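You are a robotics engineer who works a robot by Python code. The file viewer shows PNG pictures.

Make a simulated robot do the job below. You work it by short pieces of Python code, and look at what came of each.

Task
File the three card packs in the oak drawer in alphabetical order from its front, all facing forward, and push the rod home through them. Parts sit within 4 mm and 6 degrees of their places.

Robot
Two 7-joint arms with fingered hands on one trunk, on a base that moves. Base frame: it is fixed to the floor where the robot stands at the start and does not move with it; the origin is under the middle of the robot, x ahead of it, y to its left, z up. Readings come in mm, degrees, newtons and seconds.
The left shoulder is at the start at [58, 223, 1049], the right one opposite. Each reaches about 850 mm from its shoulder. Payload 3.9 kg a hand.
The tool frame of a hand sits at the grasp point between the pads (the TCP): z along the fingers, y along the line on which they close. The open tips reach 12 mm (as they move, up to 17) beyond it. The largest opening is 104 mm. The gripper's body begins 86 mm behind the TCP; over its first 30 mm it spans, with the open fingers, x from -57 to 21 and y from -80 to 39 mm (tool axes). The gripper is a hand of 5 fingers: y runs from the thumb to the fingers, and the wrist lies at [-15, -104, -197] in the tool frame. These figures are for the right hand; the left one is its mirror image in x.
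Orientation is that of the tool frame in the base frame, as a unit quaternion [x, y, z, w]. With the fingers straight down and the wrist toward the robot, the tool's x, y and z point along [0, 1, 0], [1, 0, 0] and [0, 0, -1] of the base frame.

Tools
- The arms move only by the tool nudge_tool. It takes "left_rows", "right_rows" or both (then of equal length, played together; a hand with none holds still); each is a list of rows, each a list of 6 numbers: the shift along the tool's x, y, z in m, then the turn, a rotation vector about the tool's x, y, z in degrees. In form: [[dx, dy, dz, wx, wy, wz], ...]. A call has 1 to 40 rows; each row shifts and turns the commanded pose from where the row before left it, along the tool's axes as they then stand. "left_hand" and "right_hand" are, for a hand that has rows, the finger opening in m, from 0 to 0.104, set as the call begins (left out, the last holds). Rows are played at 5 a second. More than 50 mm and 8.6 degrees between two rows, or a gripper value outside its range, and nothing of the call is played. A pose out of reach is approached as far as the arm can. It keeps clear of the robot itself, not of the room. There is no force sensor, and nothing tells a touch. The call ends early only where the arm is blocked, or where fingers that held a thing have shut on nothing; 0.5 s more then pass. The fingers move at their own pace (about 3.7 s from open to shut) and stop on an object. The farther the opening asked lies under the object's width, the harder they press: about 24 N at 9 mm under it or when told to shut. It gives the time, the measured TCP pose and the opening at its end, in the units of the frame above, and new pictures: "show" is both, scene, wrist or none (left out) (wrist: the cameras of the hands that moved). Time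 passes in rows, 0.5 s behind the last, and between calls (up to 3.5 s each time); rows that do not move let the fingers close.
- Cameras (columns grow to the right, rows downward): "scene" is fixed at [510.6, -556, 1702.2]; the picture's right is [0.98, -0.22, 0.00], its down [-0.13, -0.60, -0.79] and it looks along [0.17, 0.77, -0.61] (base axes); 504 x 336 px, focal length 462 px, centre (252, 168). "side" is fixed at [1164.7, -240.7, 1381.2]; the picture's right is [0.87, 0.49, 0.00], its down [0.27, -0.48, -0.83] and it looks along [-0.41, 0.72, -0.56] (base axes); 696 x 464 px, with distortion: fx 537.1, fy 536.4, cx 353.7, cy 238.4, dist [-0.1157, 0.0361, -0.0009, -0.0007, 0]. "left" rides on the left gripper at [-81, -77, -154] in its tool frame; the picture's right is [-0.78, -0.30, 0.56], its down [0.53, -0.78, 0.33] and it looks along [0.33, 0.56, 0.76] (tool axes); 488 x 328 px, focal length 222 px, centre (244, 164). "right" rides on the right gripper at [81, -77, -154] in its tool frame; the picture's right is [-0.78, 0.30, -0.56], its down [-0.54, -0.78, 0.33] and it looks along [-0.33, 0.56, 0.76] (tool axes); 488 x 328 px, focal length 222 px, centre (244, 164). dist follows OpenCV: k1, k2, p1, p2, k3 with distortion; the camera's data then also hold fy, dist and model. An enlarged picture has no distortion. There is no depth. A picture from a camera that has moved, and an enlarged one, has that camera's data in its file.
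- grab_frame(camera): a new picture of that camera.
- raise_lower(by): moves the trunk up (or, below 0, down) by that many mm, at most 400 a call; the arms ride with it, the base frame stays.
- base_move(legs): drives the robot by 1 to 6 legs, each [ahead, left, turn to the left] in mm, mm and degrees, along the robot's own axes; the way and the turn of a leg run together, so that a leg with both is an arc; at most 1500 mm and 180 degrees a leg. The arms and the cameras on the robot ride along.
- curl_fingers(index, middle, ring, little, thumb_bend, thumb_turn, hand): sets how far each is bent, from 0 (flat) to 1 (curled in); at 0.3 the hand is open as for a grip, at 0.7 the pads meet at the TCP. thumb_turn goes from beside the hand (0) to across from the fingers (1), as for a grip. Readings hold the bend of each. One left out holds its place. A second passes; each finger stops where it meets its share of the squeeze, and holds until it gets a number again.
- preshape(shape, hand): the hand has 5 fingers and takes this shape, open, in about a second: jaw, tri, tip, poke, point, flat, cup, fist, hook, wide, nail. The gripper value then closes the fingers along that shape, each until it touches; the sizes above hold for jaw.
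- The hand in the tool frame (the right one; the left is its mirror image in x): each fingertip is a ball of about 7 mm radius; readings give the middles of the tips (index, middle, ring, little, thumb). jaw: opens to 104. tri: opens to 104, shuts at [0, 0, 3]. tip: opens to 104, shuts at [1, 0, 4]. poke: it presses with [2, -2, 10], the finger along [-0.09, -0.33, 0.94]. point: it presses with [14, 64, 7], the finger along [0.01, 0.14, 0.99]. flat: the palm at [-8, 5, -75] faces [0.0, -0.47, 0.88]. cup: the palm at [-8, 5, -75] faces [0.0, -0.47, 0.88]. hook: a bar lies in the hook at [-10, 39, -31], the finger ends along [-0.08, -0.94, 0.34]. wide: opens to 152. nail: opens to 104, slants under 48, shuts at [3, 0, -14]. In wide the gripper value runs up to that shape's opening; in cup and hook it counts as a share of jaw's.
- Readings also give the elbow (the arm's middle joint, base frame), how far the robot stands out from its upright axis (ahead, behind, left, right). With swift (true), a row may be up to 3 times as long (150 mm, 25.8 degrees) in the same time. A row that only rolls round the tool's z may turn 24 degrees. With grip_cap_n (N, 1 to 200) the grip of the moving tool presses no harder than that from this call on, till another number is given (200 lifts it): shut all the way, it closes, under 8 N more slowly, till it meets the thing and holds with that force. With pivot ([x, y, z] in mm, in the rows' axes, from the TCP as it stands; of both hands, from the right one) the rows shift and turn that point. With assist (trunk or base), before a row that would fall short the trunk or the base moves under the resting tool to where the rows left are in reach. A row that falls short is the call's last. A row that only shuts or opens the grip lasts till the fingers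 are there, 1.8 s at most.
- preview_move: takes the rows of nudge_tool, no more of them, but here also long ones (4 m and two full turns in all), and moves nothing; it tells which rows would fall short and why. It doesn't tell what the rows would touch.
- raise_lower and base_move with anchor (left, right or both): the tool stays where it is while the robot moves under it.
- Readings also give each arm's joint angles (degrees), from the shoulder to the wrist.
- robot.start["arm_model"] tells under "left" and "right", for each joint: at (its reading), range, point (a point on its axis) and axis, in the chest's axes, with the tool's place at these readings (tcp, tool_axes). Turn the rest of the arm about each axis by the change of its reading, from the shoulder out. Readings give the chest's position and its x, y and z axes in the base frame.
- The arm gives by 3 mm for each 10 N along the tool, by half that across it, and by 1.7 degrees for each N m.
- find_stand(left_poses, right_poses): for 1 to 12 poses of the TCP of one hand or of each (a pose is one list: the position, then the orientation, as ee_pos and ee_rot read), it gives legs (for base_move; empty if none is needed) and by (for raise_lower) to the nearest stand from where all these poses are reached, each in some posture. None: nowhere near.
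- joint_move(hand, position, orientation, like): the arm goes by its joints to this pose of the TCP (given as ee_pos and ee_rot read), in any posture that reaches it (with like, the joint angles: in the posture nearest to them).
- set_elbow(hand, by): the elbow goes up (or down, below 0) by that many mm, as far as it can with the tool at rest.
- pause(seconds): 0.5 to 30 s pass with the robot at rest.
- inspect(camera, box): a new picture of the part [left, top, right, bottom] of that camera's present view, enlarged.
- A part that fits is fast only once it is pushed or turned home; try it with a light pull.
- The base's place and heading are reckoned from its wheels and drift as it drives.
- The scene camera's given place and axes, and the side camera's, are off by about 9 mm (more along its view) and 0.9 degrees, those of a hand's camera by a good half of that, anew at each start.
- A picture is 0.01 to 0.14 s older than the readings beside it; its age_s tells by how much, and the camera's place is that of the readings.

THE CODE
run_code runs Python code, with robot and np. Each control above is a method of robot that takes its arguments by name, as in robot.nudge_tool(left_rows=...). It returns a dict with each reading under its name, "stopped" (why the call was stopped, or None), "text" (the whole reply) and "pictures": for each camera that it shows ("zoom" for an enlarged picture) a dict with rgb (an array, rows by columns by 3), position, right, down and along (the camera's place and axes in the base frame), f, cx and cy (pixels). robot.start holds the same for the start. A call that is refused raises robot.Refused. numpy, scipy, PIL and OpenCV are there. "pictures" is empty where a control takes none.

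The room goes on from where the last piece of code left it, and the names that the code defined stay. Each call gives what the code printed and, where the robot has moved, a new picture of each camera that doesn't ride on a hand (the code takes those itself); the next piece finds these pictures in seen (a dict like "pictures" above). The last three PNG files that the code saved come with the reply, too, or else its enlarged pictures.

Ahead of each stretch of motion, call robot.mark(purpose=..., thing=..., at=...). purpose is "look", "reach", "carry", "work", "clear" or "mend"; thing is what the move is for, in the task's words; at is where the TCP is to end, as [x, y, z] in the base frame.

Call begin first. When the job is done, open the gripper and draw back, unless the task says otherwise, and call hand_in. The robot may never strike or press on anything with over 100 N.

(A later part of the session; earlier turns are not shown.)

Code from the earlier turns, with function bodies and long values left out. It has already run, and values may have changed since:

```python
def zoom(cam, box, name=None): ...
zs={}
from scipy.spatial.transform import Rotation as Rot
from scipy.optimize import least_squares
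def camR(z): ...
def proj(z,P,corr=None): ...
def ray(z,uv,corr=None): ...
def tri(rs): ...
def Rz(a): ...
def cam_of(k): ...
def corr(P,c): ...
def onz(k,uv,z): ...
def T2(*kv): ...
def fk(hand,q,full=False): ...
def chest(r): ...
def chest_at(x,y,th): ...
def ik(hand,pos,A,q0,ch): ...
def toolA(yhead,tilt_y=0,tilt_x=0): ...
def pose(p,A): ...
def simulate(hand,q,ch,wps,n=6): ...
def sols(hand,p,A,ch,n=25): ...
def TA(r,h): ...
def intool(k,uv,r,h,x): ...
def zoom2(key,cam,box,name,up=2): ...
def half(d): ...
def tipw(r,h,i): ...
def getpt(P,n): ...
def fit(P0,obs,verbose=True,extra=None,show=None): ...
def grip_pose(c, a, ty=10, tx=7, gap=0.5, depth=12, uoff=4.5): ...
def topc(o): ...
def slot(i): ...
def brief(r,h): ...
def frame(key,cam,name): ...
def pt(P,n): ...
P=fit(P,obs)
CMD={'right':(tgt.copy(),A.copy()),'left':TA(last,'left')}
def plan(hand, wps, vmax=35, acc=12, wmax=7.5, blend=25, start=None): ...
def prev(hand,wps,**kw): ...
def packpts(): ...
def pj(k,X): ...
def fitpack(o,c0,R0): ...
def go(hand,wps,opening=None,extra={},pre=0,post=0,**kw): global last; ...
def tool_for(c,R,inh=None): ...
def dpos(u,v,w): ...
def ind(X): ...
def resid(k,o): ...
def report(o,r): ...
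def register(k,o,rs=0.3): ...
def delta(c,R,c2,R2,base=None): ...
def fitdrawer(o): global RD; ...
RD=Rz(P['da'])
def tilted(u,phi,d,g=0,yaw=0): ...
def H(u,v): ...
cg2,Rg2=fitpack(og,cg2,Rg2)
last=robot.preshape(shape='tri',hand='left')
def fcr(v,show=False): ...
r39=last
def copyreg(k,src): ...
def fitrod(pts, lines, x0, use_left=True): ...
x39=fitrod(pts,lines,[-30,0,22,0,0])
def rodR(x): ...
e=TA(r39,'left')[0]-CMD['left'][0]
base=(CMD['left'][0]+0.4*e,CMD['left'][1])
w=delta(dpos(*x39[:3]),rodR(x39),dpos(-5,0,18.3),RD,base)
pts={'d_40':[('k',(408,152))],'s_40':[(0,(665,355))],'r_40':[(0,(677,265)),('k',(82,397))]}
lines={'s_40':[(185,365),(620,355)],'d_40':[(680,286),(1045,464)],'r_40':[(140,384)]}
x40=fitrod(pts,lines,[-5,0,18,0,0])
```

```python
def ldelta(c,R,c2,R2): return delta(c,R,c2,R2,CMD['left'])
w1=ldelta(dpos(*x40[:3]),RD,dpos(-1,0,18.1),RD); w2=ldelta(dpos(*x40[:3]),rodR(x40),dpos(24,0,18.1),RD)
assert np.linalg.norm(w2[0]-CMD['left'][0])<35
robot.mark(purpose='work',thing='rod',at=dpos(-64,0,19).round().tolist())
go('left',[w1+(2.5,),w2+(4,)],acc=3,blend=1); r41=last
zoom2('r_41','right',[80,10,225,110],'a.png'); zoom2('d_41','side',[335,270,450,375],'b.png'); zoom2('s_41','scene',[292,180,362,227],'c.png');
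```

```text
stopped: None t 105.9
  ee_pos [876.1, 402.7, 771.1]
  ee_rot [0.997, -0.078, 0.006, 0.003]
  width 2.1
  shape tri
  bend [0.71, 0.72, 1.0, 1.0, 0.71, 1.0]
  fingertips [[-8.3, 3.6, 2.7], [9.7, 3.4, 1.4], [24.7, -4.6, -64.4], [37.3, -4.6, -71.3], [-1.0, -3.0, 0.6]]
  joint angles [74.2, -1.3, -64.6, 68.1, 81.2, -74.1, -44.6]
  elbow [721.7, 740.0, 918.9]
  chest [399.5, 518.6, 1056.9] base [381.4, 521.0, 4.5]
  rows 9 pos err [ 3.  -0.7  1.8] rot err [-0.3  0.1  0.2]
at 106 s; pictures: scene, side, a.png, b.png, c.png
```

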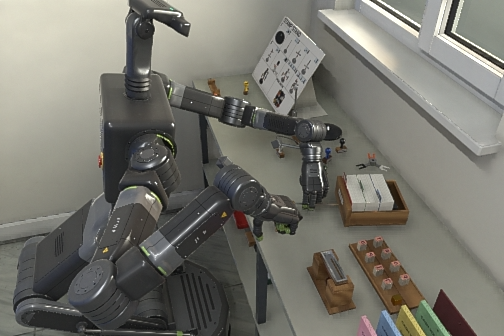

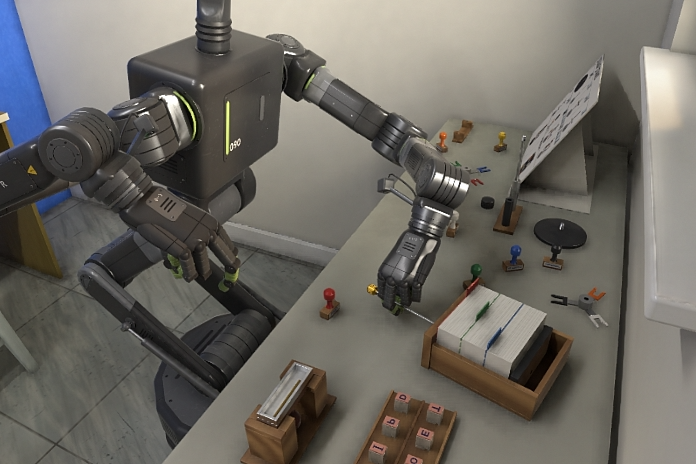

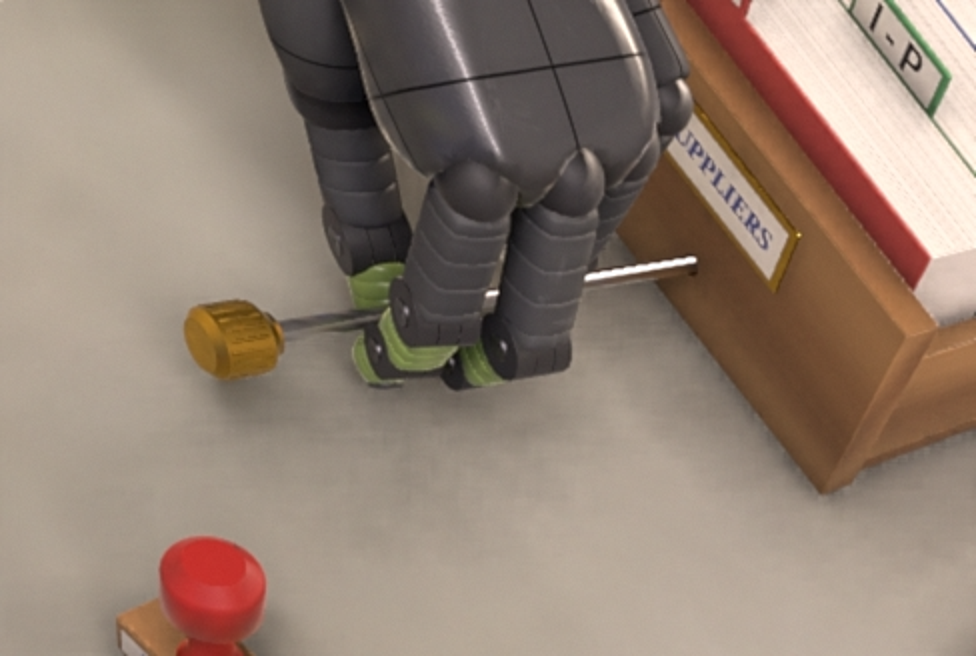

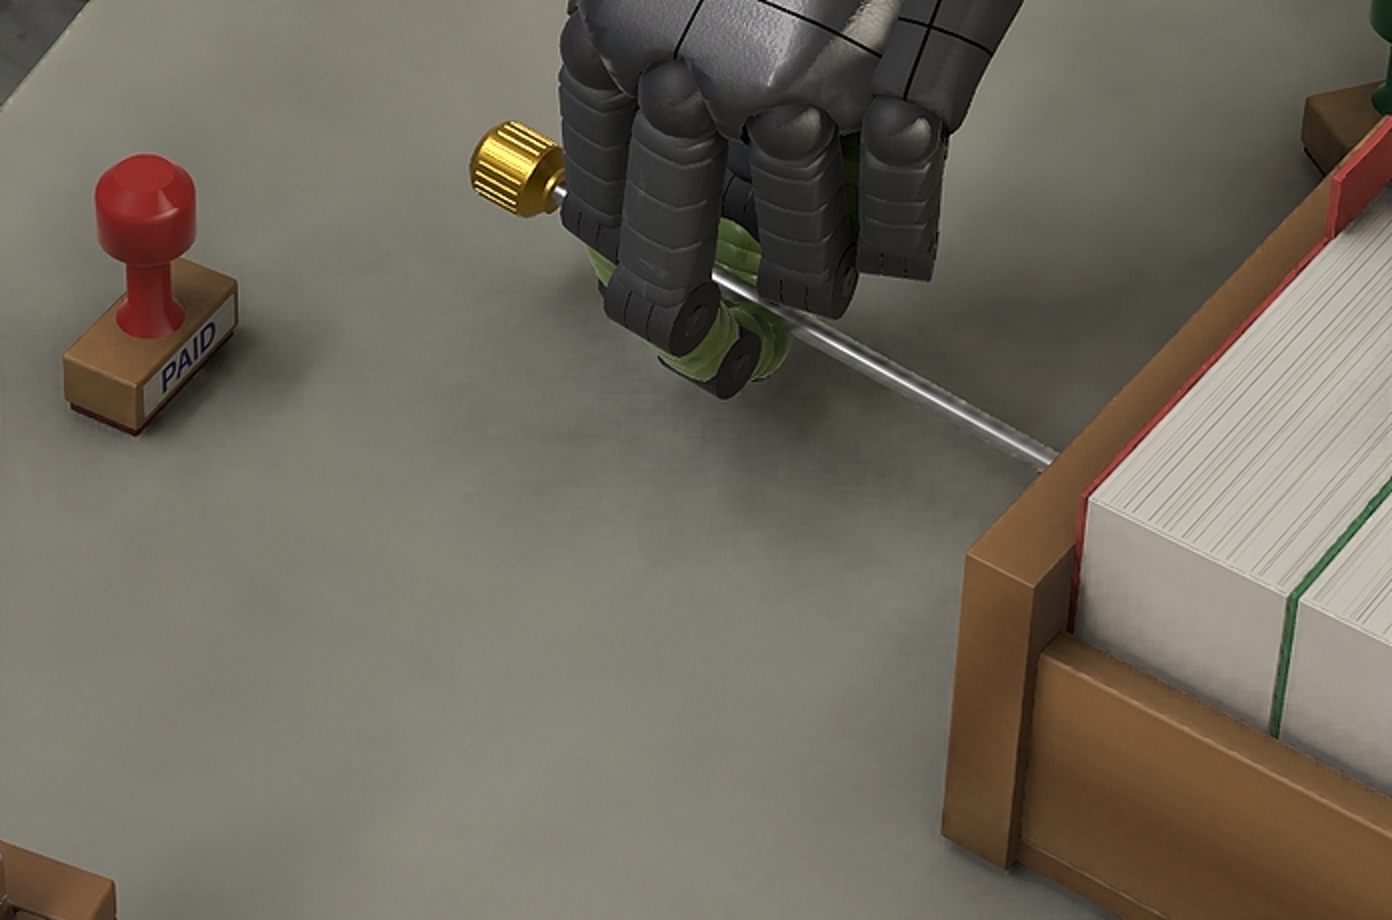

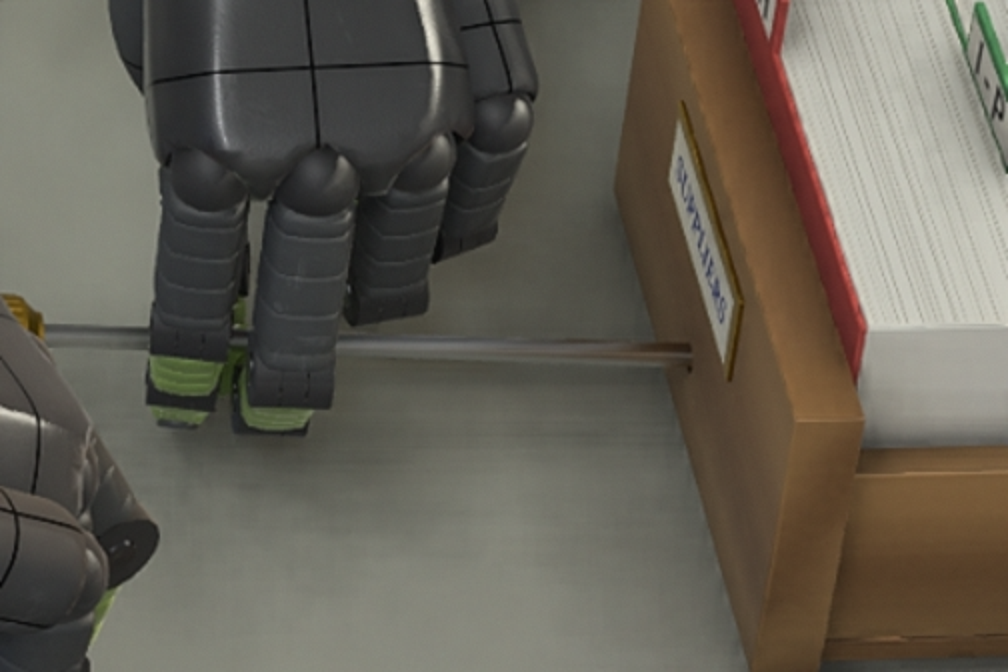

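```python
copyreg('r_41','r_39b')
zoom2('l_41','left',[150,140,340,275],'a.png')
def fitrod(pts,lines,x0,K=175.5,hole=False):
    def f(v):
        tip=dpos(*v[:3]); dl=Rot.from_euler('ZY',v[3:5],degrees=True).apply([1,0,0]); d=RD@dl; r=[]
        for k in sorted(set(pts)|set(lines)):
            o=v[5:8] if k[0]=='l' else 0
            for s_,uv in pts.get(k,[]):
                X=tip-d*(K if s_=='k' else s_)-o; ppm=zs[k]['f']/((X-zs[k]['position'])@zs[k]['along'])
                r+=list((pj(k,X)[0]-H(*uv))/ppm/0.3)
            for uv in lines.get(k,[]):
                a,b=pj(k,np.array([tip-o,tip-d*150-o])); n=np.array([b[1]-a[1],a[0]-b[0]]); n/=np.linalg.norm(n)
                ppm=zs[k]['f']/((tip-d*75-zs[k]['position'])@zs[k]['along']); r.append((np.array(H(*uv))-a)@n/ppm/0.3)
        if hole:
            x=v[:3]-dl*v[0]/dl[0]; r+=[x[1]/0.6,(x[2]-18.1)/0.6]
        return np.r_[r,(v[5:8]-[-2.2,3,-1.6])/2]
    s=least_squares(f,np.r_[x0,0,0,0],loss='soft_l1'); C=np.linalg.inv(s.jac.T@s.jac); v=s.x
    kn=v[:3]-K*Rot.from_euler('ZY',v[3:5],degrees=True).apply([1,0,0])
    print('tip u,v,h,yaw,pitch(down+):',v.round(2).tolist(),'sd',np.sqrt(np.diag(C))[:5].round(2).tolist(),'maxres',np.abs(s.fun).max().round(1),'knob',kn)
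    return v
x41=fitrod({'d_41':[('k',(516,168))],'r_41':[('k',(229,339))]},{'s_41':[(50,335),(345,345),(680,354)],'d_41':[(800,322),(1050,462)],'r_41':[(285,329)]},[25,0,18,0,0],hole=True)
for i in (0,1,4): print(ind(tipw(r41,'left',i)))
```

```text
tip u,v,h,yaw,pitch(down+): [25.22, 0.99, 16.07, 1.26, 5.57, -2.2, 3.0, -1.6] sd [0.32, 0.7, 0.69, 0.28, 0.29] maxres 1.7 knob [-149.4   -2.9   33.1]
[-106.2   -7.9   15.5]
[-88.2  -7.4  17. ]
[-99.   -1.2  17.6]
at 106 s; pictures: a.png
```

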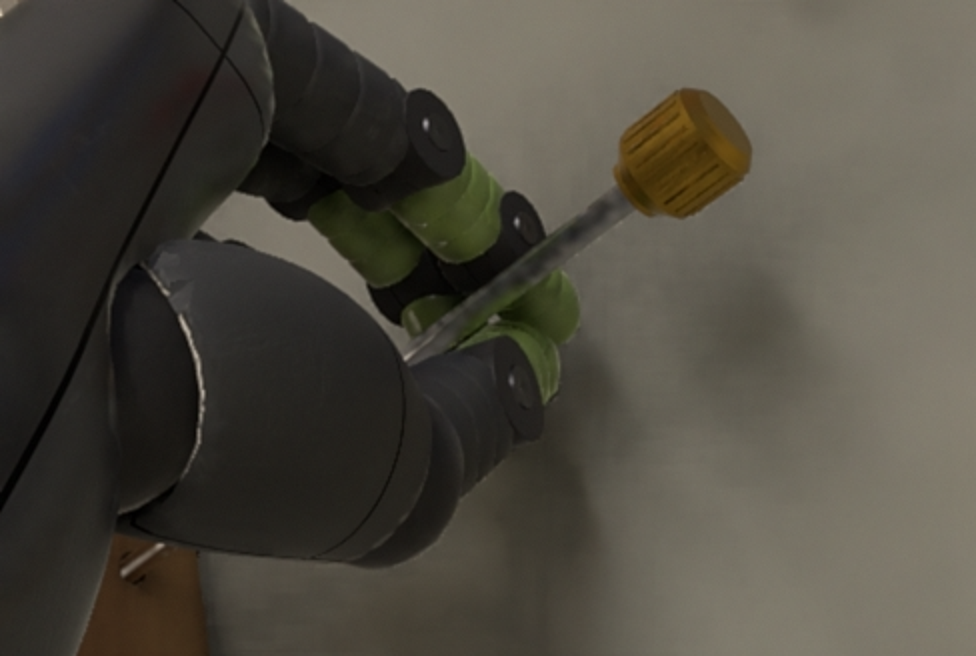

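```python
p,A_=CMD['left']
go('left',[(p+RD@[2,1.5,-5.5],A_,3),(p+RD@[34,1.5,-5.5],A_,6)],acc=3,blend=2); r42=last
zoom2('r_42','right',[80,10,225,110],'a.png'); zoom2('d_42','side',[335,270,450,375],'b.png'); zoom2('s_42','scene',[292,180,362,227],'c.png');
```

```text
stopped: None t 108.1
  ee_pos [908.6, 398.3, 762.4]
  ee_rot [0.997, -0.078, 0.006, 0.003]
  width 2.1
  shape tri
  bend [0.71, 0.72, 1.0, 1.0, 0.71, 1.0]
  fingertips [[-8.8, 4.1, 3.4], [10.0, 3.1, 0.6], [24.7, -4.6, -64.4], [37.3, -4.6, -71.3], [-0.2, -2.0, -0.2]]
  joint angles [82.0, -4.0, -74.6, 54.9, 94.4, -67.7, -52.7]
  elbow [733.1, 729.4, 954.7]
  chest [399.7, 518.5, 1056.5] base [381.4, 521.0, 4.5]
  rows 9 pos err [ 1.7 -0.8 -1.4] rot err [-0.3  0.1  0.2]
at 108 s; pictures: scene, side, a.png, b.png, c.png
```

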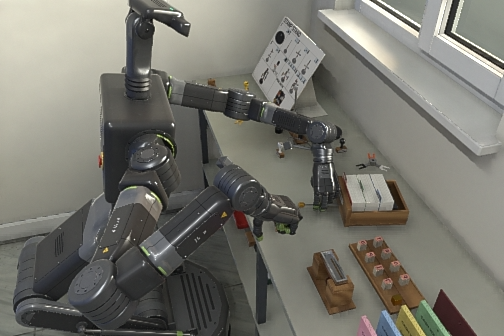

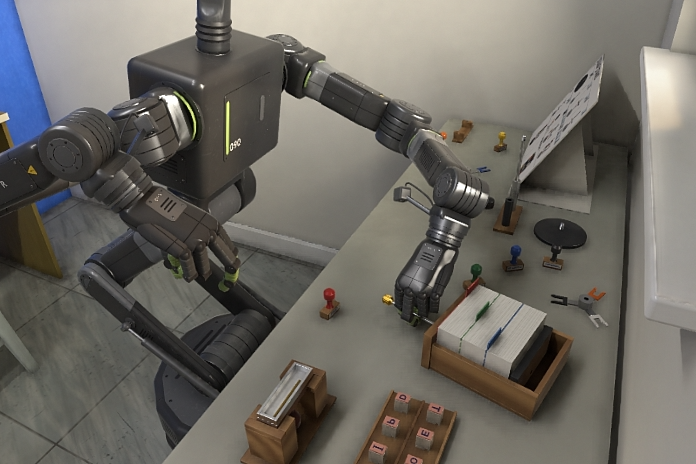

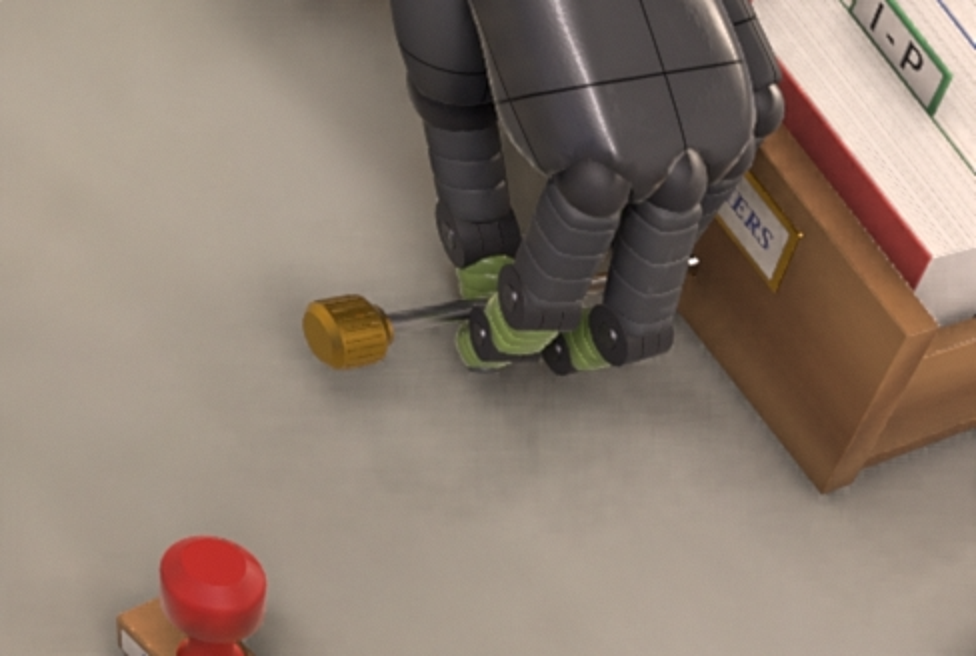

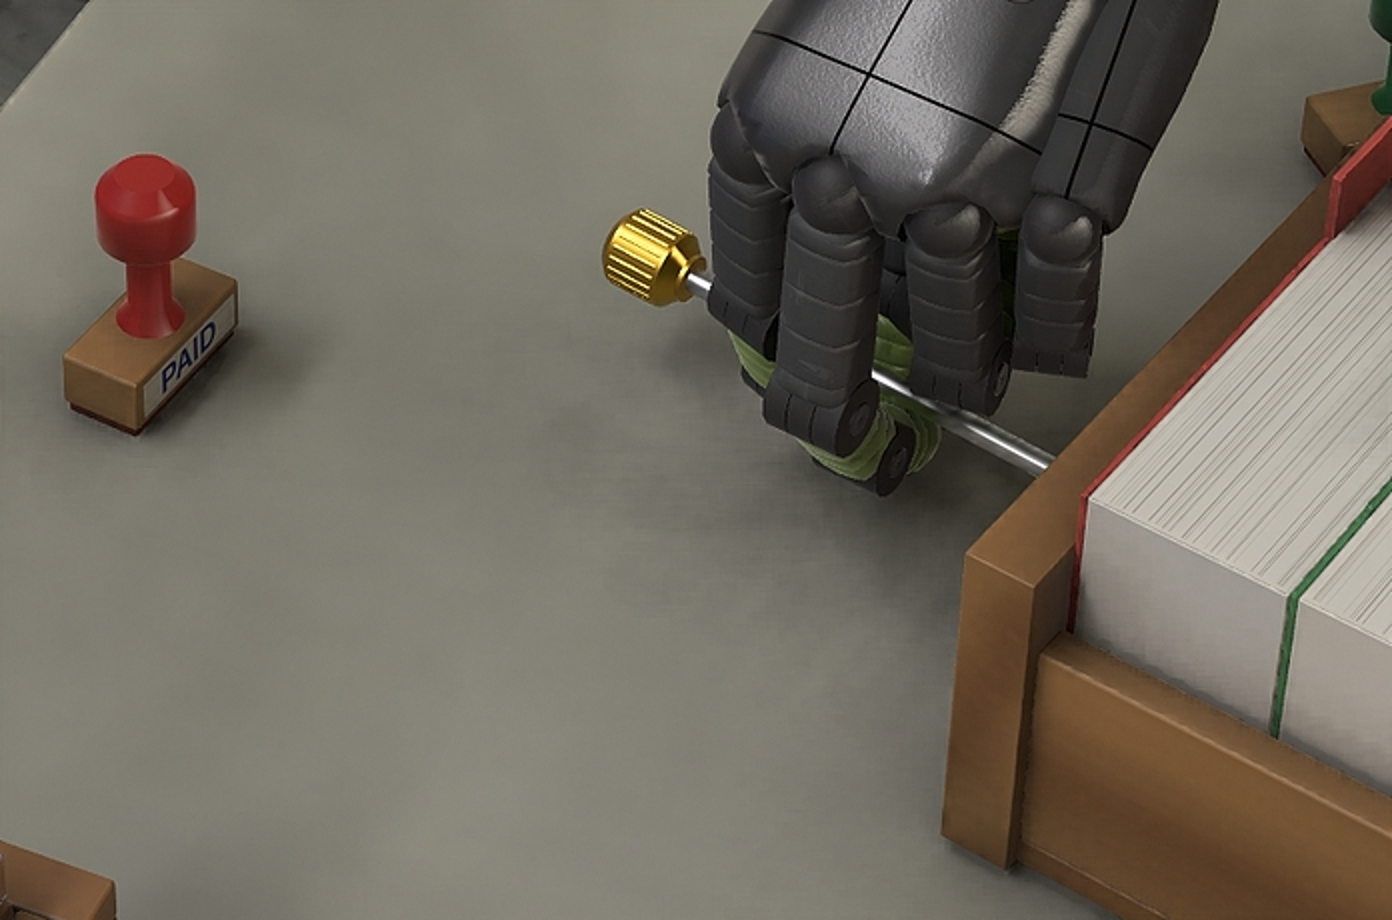

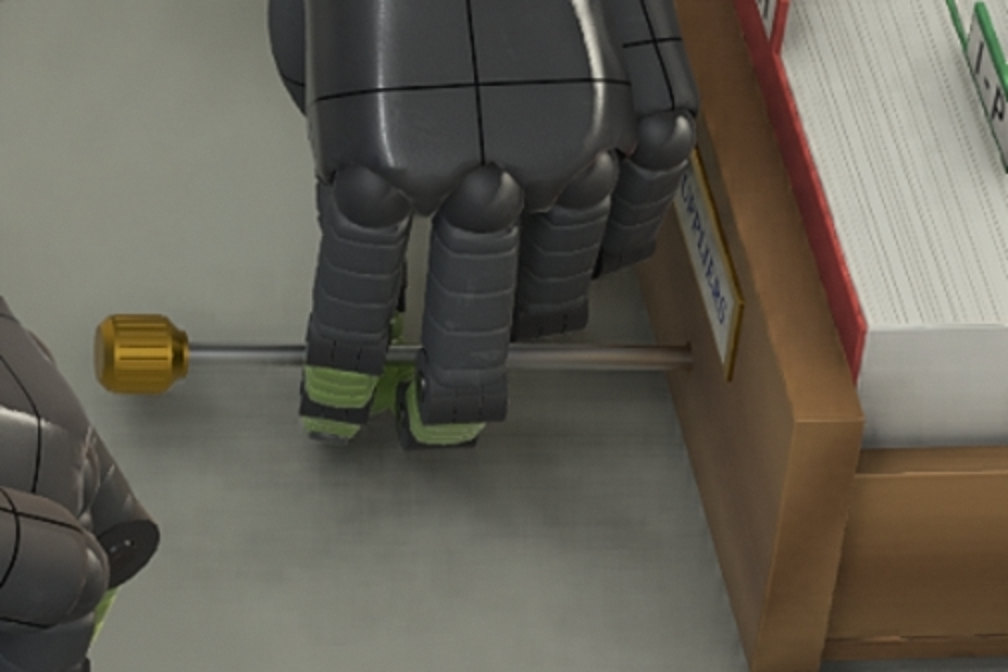

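```python
copyreg('r_42','r_39b')
x42=fitrod({'d_42':[('k',(648,256))],'r_42':[('k',(343,331))],'s_42':[('k',(136,354))]},{'s_42':[(200,353),(680,357)],'d_42':[(1045,467)],'r_42':[(395,321)]},[58,0,18,0,0],hole=True)
p,A_=CMD['left']; Ak=toolA(P['da']-90,48)
prev('left',[(p+[0,0,20],A_,12),(dpos(-118,-3,44),Ak),(dpos(-118,-3,14),Ak),(dpos(-10,-3,22),Ak)])
robot.mark(purpose='reach',thing="rod's knob",at=dpos(-119,-3,14).round().tolist())
go('left',[(p+[0,0,1.5],A_,1)],opening=0.034,post=2)
go('left',[(p+RD@[-3,0,20],A_,12),(dpos(-118,-3,44),Ak)],blend=8); 
last=robot.preshape(shape='tip',hand='left'); brief(last,'left'); r43=last
zoom2('r_43','right',[80,10,225,110],'a.png'); zoom2('d_43','side',[335,260,450,375],'b.png'); zoom2('l_43','left',[170,130,340,300],'c.png');
```

```text
tip u,v,h,yaw,pitch(down+): [57.54, 0.49, 14.98, 0.48, 3.16, -2.2, 3.0, -1.6] sd [0.35, 0.75, 0.72, 0.32, 0.32] maxres 4.1 knob [-117.7   -1.    24.6]
15 rows: every row is in reach
left fingertips at the last pose, as now bent (base frame): [[961.0, 386.0, 767.0], [972.0, 386.0, 783.0], [935.0, 399.0, 838.0], [939.0, 399.0, 851.0], [966.0, 392.0, 776.0]]
stopped: None t 110.1
  ee_pos [911.3, 398.8, 765.9]
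  ee_rot [0.997, -0.078, 0.006, 0.003]
  width 32.1
  shape tri
  bend [0.57, 0.57, 0.95, 0.96, 0.58, 1.0]
  fingertips [[-9.0, 23.8, 3.6], [9.2, 24.4, 3.9], [25.1, -7.2, -55.0], [35.6, -7.7, -62.0], [0.0, -25.3, 3.5]]
  joint angles [83.9, -3.4, -78.1, 55.1, 98.3, -65.8, -52.8]
  elbow [740.4, 734.1, 967.9]
  chest [399.7, 518.6, 1056.9] base [381.4, 521.0, 4.5]
  rows 4 pos err [ 4.4 -0.3  0.6] rot err [-0.3  0.1  0.2]
stopped: None t 112.6
  ee_pos [858.9, 405.9, 798.8]
  ee_rot [0.911, -0.076, 0.405, 0.036]
  width 32.1
  shape tri
  bend [0.57, 0.57, 0.95, 0.96, 0.58, 1.0]
  fingertips [[-9.0, 23.8, 3.6], [9.2, 24.4, 3.9], [25.1, -7.2, -55.0], [35.6, -7.7, -62.0], [0.0, -25.3, 3.5]]
  joint angles [79.1, 15.3, -89.0, 109.0, 29.8, -46.7, -11.9]
  elbow [717.8, 837.1, 938.2]
  chest [399.2, 519.0, 1056.6] base [381.4, 521.0, 4.5]
  rows 11 pos err [ 2.3 -1.3  2. ] rot err [-0.2  0.1  0. ]
stopped: None t 113.5
  ee_pos [859.3, 406.1, 798.7]
  ee_rot [0.911, -0.076, 0.405, 0.036]
  width 93.2
  shape tip
  bend [0.32, 0.91, 0.95, 0.96, 0.35, 0.99]
  fingertips [[-1.2, 57.2, 2.9], [9.1, -4.4, -43.8], [25.1, -7.2, -55.0], [35.6, -7.7, -62.0], [0.2, -58.4, 2.3]]
  joint angles [79.2, 15.3, -89.0, 109.0, 29.9, -46.7, -12.0]
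  elbow [717.8, 837.1, 938.2]
  chest [399.2, 519.0, 1056.6] base [381.4, 521.0, 4.5]
at 115 s; pictures: scene, side, a.png, b.png, c.png
```

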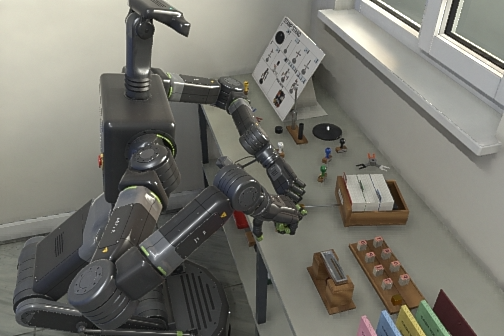

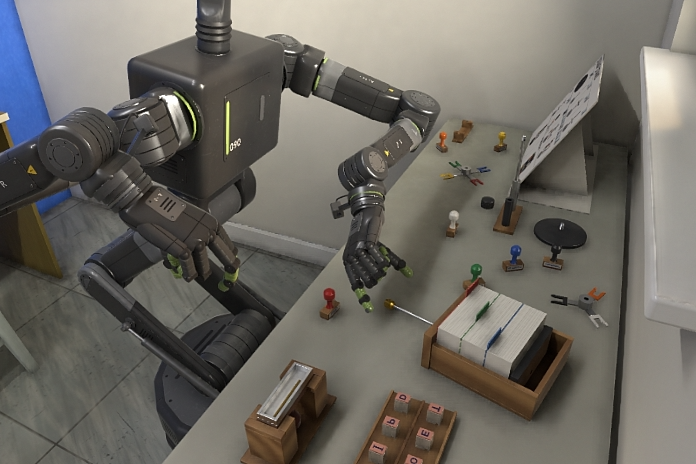

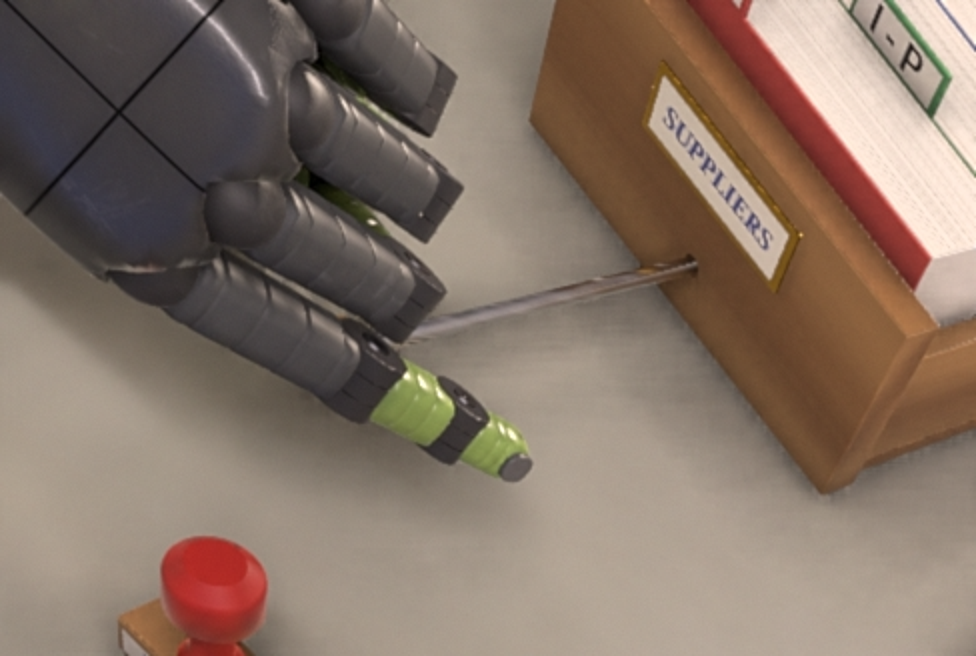

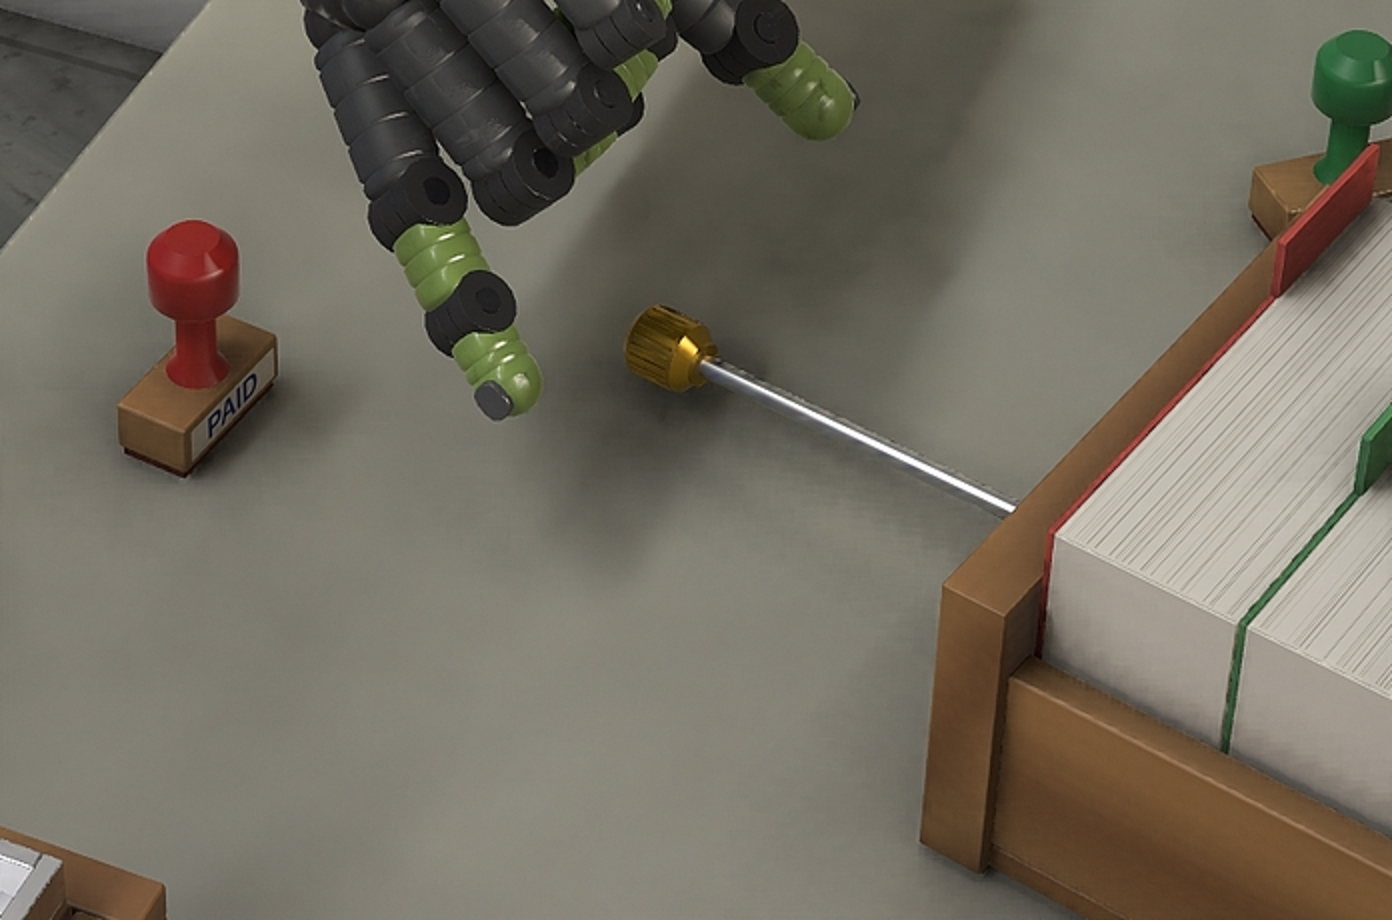

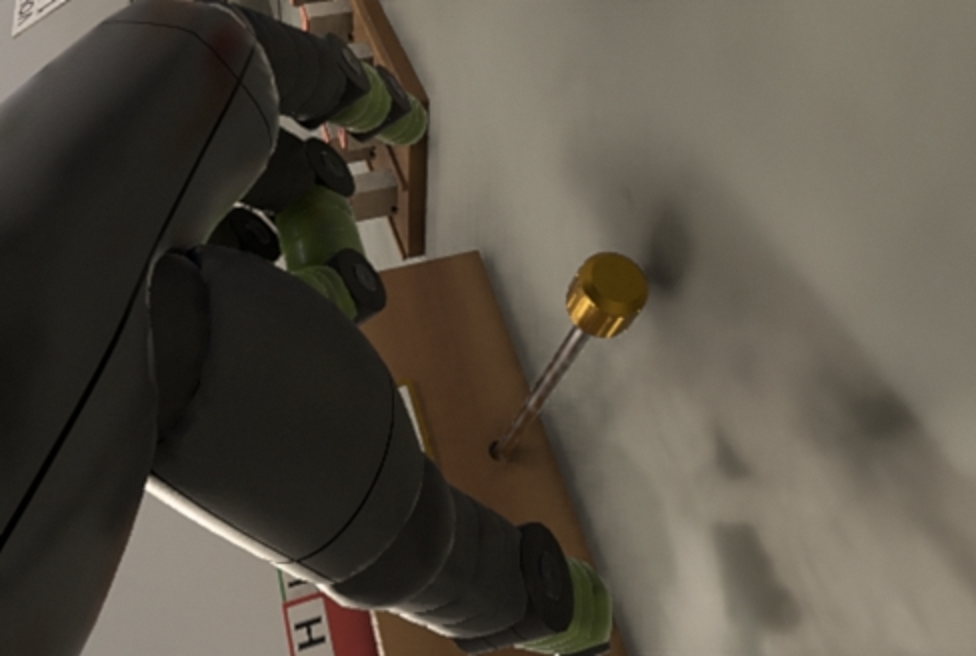

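```python
copyreg('r_43','r_39b')
xi,e=T2(('d_43',H(509,383)),('r_43',H(508,455))); offL=ind(xi)-ind(tipw(r43,'left',0)); print('index',ind(xi),e,offL)
print('thumb px',(pj('d_43',tipw(r43,'left',4)+RD@offL)+.5)*2-.5,'seen 820,105')
register('l_43',half({'p_bno':(479,250),'p_holeo':(499,451)}))
xk,e=T2(('d_43',H(667,348)),('l_43',H(607,295))); print('knob',ind(xk),e)
xi2,e=T2(('d_43',H(509,383)),('r_43',H(508,455)),('l_43',H(404,121))); print('index3',ind(xi2),e,ind(xi2)-ind(tipw(r43,'left',0)))
xt,e=T2(('d_43',H(820,105)),('l_43',H(572,600))); print('thumb',ind(xt),e,ind(xt)-ind(tipw(r43,'left',4)))
x43=fitrod({'d_43':[('k',(667,348))]},{'d_43':[(1010,508)],'r_43':[(425,331),(680,268)]},[58,0,18,0,0],hole=True)
```

```text
index [-114.7  -58.3   45.1] [0.6800876955619746, 0.6800876955620556] [-0.9  2.5  1.8]
thumb px [[819.8 111.2]] seen 820,105
offset [ 1.6  5.  -0.9  0.2 -0.   0.1] res [ 0.2 -0.  -0.2  0. ]
knob [-117.     3.4   11.8] [0.06466609760861783, 0.06466609760864875]
index3 [-114.6  -57.5   43.9] [1.021776224850517, 0.8943825952041872, 0.6553905800274586] [-0.8  3.3  0.7]
thumb [-116.7   59.9   43.9] [1.2578014734100185, 1.2578014734098701] [-3.4  5.1 -0.4]
tip u,v,h,yaw,pitch(down+): [59.64, -0.92, 20.46, -0.86, -2.2, -2.2, 3.0, -1.6] sd [1.65, 1.22, 1.35, 1.01, 1.17] maxres 0.6 knob [-115.7    1.7   13.7]
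at 115 s; pictures: none, as the robot has not moved
```

```python
offL=np.array([-1.5,4.3,0]); PIN=np.array([-0.5,-0.5,3])
def kcmd(u,v,h,err=(2,-0.7,0.5)): return dpos(*(np.array([u,v,h])-offL-np.array(err)))-Ak@PIN
go('left',[(kcmd(-118,3.2,12.5),Ak,3.5)],opening=0.028,acc=3); r44=last
for i in (0,4): print(ind(tipw(r44,'left',i))+offL)
zoom2('r_44','right',[80,10,225,110],'a.png'); zoom2('d_44','side',[335,260,450,375],'b.png'); zoom2('l_44','left',[200,160,310,260],'c.png');
```

```text
stopped: None t 119.1
  ee_pos [856.1, 408.8, 768.5]
  ee_rot [0.911, -0.076, 0.405, 0.036]
  width 26.5
  shape tip
  bend [0.59, 0.93, 0.95, 0.96, 0.61, 1.0]
  fingertips [[-0.1, 20.6, 4.1], [9.4, -4.3, -46.6], [25.1, -7.2, -55.0], [35.6, -7.7, -62.0], [-0.2, -22.4, 2.8]]
  joint angles [75.4, 15.8, -90.2, 107.7, 25.6, -44.7, -11.9]
  elbow [708.6, 837.9, 917.1]
  chest [399.2, 519.0, 1056.6] base [381.4, 521.0, 4.5]
  rows 10 pos err [ 1.5 -0.9  1.3] rot err [-0.2  0.1  0. ]
[-117.3  -17.8   12.9]
[-118.3   25.2   13.5]
at 119 s; pictures: scene, side, a.png, b.png, c.png
```

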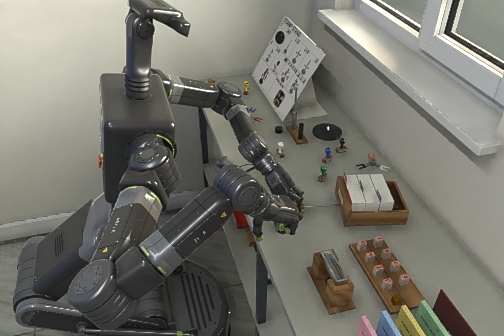

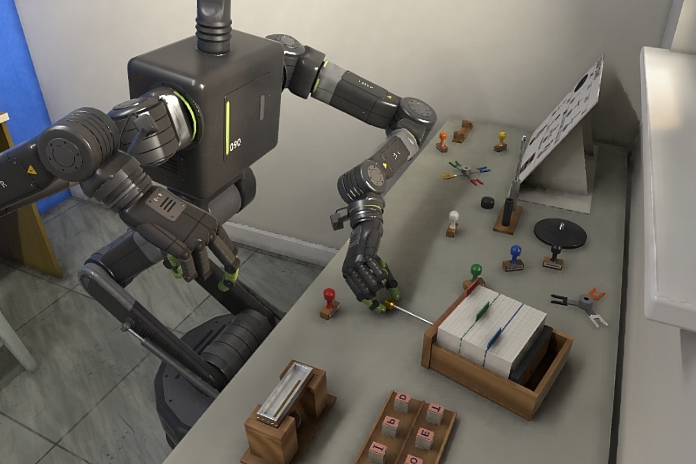

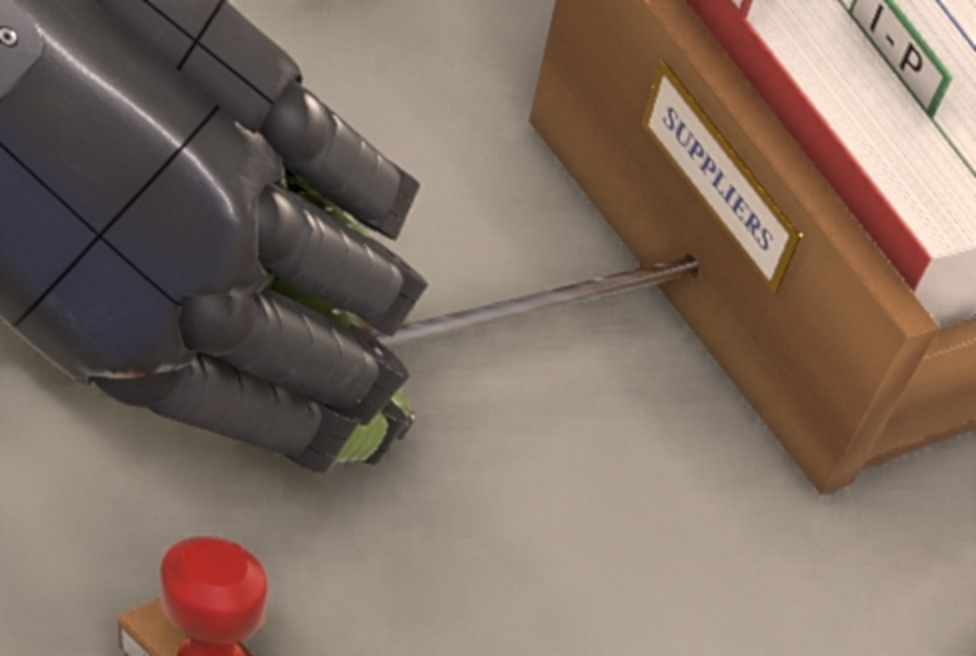

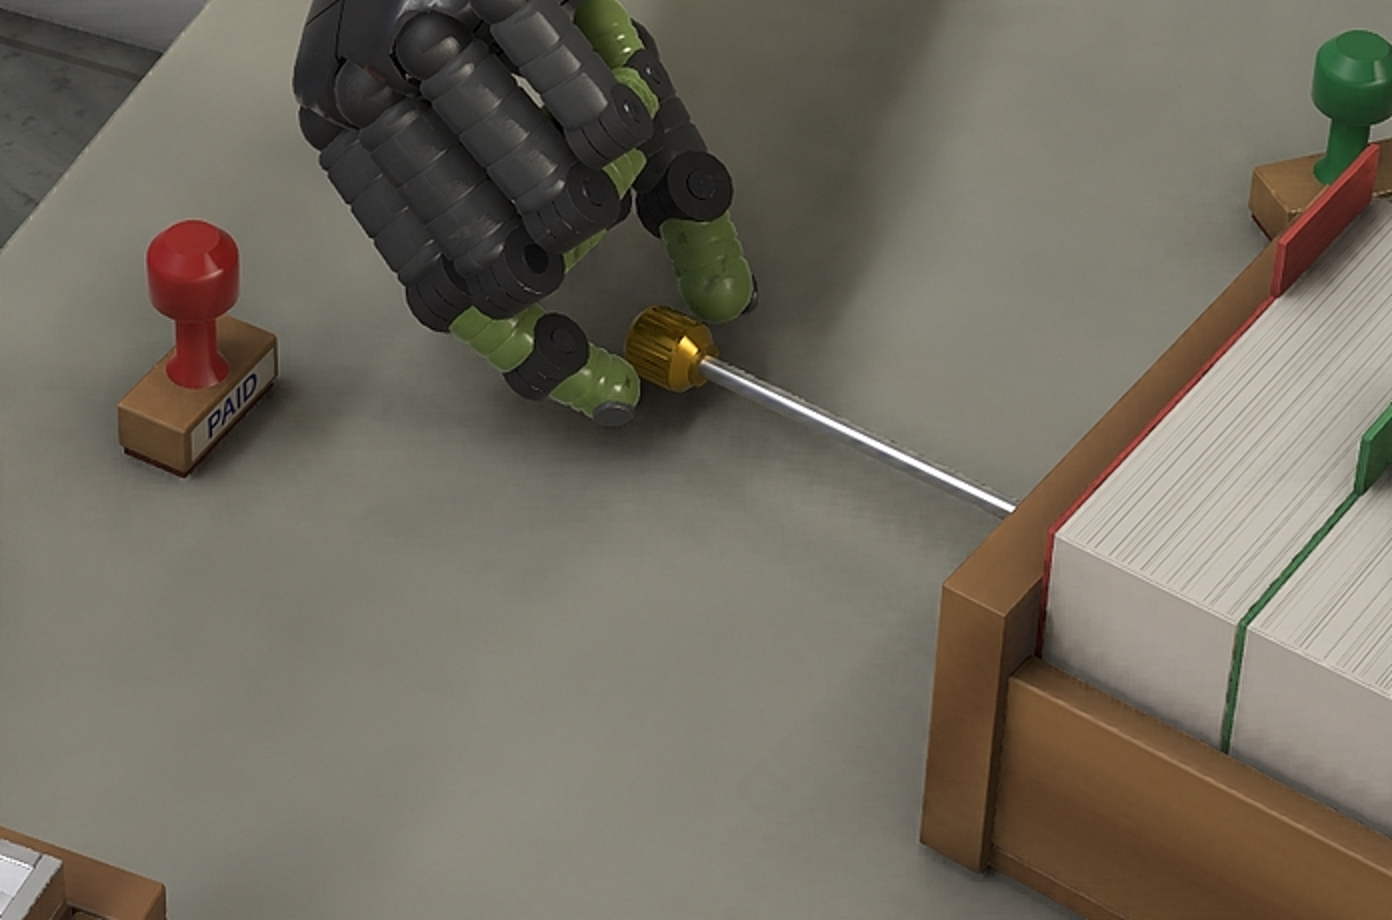

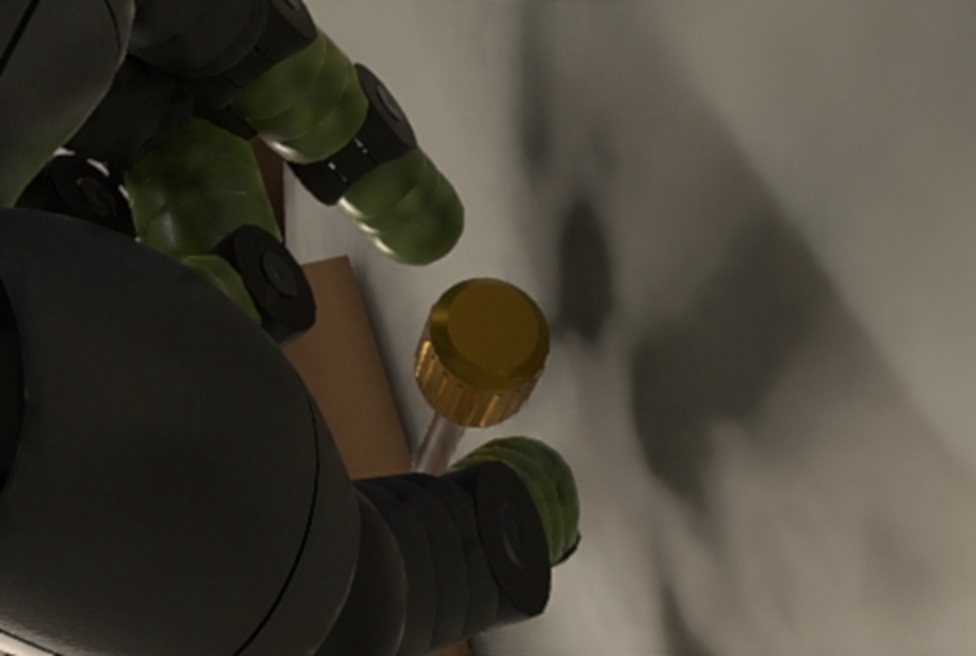

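```python
p,A_=CMD['left']
go('left',[(p+RD@[0.8,-0.3,-1.7],A_,2)],opening=0.005,post=3); r45=last
for i in (0,4): print(ind(tipw(r45,'left',i))+offL)
zoom2('l_45','left',[200,160,310,260],'a.png')
robot.mark(purpose='work',thing='rod',at=dpos(-12,-4,21).round().tolist())
p,A_=CMD['left']
go('left',[(p+RD@[4,-2.8,6],A_,4),(p+RD@[24,-2.8,6.3],A_,6)],acc=3,blend=3); r46=last
for i in (0,4): print(ind(tipw(r46,'left',i))+offL)
zoom2('d_46','side',[335,260,450,375],'b.png'); zoom2('l_46','left',[200,160,310,260],'c.png');
```

```text
stopped: None t 121.4
  ee_pos [858.4, 409.1, 765.7]
  ee_rot [0.911, -0.075, 0.403, 0.035]
  width 8.8
  shape tip
  bend [0.73, 1.0, 1.0, 1.0, 0.66, 1.0]
  fingertips [[-3.2, 0.8, -0.3], [9.0, -3.3, -59.0], [25.2, -4.9, -65.1], [36.7, -5.7, -69.9], [5.3, -6.0, -0.3]]
  joint angles [75.3, 15.8, -90.3, 107.3, 25.7, -44.3, -12.1]
  elbow [708.6, 837.9, 917.1]
  chest [399.3, 519.1, 1056.6] base [381.4, 521.0, 4.5]
  rows 5 pos err [ 3.1 -0.1  0.2] rot err [-0.1  0.3  0.1]
[-120.4    2.7   10.7]
[-114.7    9.5   17. ]
stopped: stopped in row 4 (left hand): the held thing left the tool; the commanded pose is now the measured one t 122.5
  ee_pos [864.1, 404.5, 772.3]
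  ee_rot [0.911, -0.077, 0.404, 0.037]
  width 5.9
  shape tip
  bend [0.64, 0.93, 0.95, 0.96, 0.68, 1.0]
  fingertips [[-0.5, 12.4, 5.3], [8.7, -3.3, -46.9], [24.9, -7.4, -56.2], [36.6, -7.7, -62.0], [0.6, -10.9, 3.3]]
  joint angles [76.5, 14.9, -90.0, 105.9, 27.4, -44.0, -12.7]
  elbow [710.5, 833.7, 921.9]
  chest [399.2, 518.9, 1056.7] base [381.5, 521.0, 4.5]
  rows 7 pos err [-14.4   2.    0.5] rot err [-0.3  0.2 -0.2]
time: 122.5
left_ee_pos: [864.1, 404.5, 772.3]
left_ee_rot: [0.911, -0.077, 0.404, 0.037]
left_width: 5.9
left_shape: tip
left_bend: [0.64, 0.93, 0.95, 0.96, 0.68, 1.0]
left_fingertips: [[-0.5, 12.4, 5.3], [8.7, -3.3, -46.9], [24.9, -7.4, -56.2], [36.6, -7.7, -62.0], [0.6, -10.9, 3.3]]
left_joint angles: [76.5, 14.9, -90.0, 105.9, 27.4, -44.0, -12.7]
left_elbow: [710.5, 833.7, 921.9]
right_ee_pos: [702.2, 148.9, 948.1]
right_ee_rot: [0.61, 0.791, 0.028, -0.036]
right_width: 53.4
right_shape: tri
right_bend: [0.49, 0.49, 0.95, 0.96, 0.5, 1.0]
right_fingertips: [[9.0, 34.0, 3.9], [-9.2, 33.8, 4.0], [-25.9, -7.0, -55.3], [-35.9, -7.7, -62.9], [-0.3, -34.8, 3.2]]
right_joint angles: [112.3, 117.2, -75.0, 135.7, 102.9, -74.9, 12.1]
right_elbow: [349.9, -11.1, 1026.3]
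left joints allow a turn about the tool's z of: [110.0, -80.0]
trunk travel left (down, up): [-174.0, 218.0]
robot x, y, heading: [381.5, 521.0, 4.5]
stands out: [493.0, 425.0, 338.0, 591.0]
chest position: [399.2, 518.9, 1056.7]
chest axes: [[0.9827, 0.0762, -0.1685], [-0.0769, 0.997, 0.002], [0.1682, 0.011, 0.9857]]
stopped in row 4 (left hand): the held thing left the tool; the commanded pose is now the measured one
[-108.1  -12.5   15.6]
[-108.8   10.8   17.6]
at 123 s; pictures: scene, side, a.png, b.png, c.png
```

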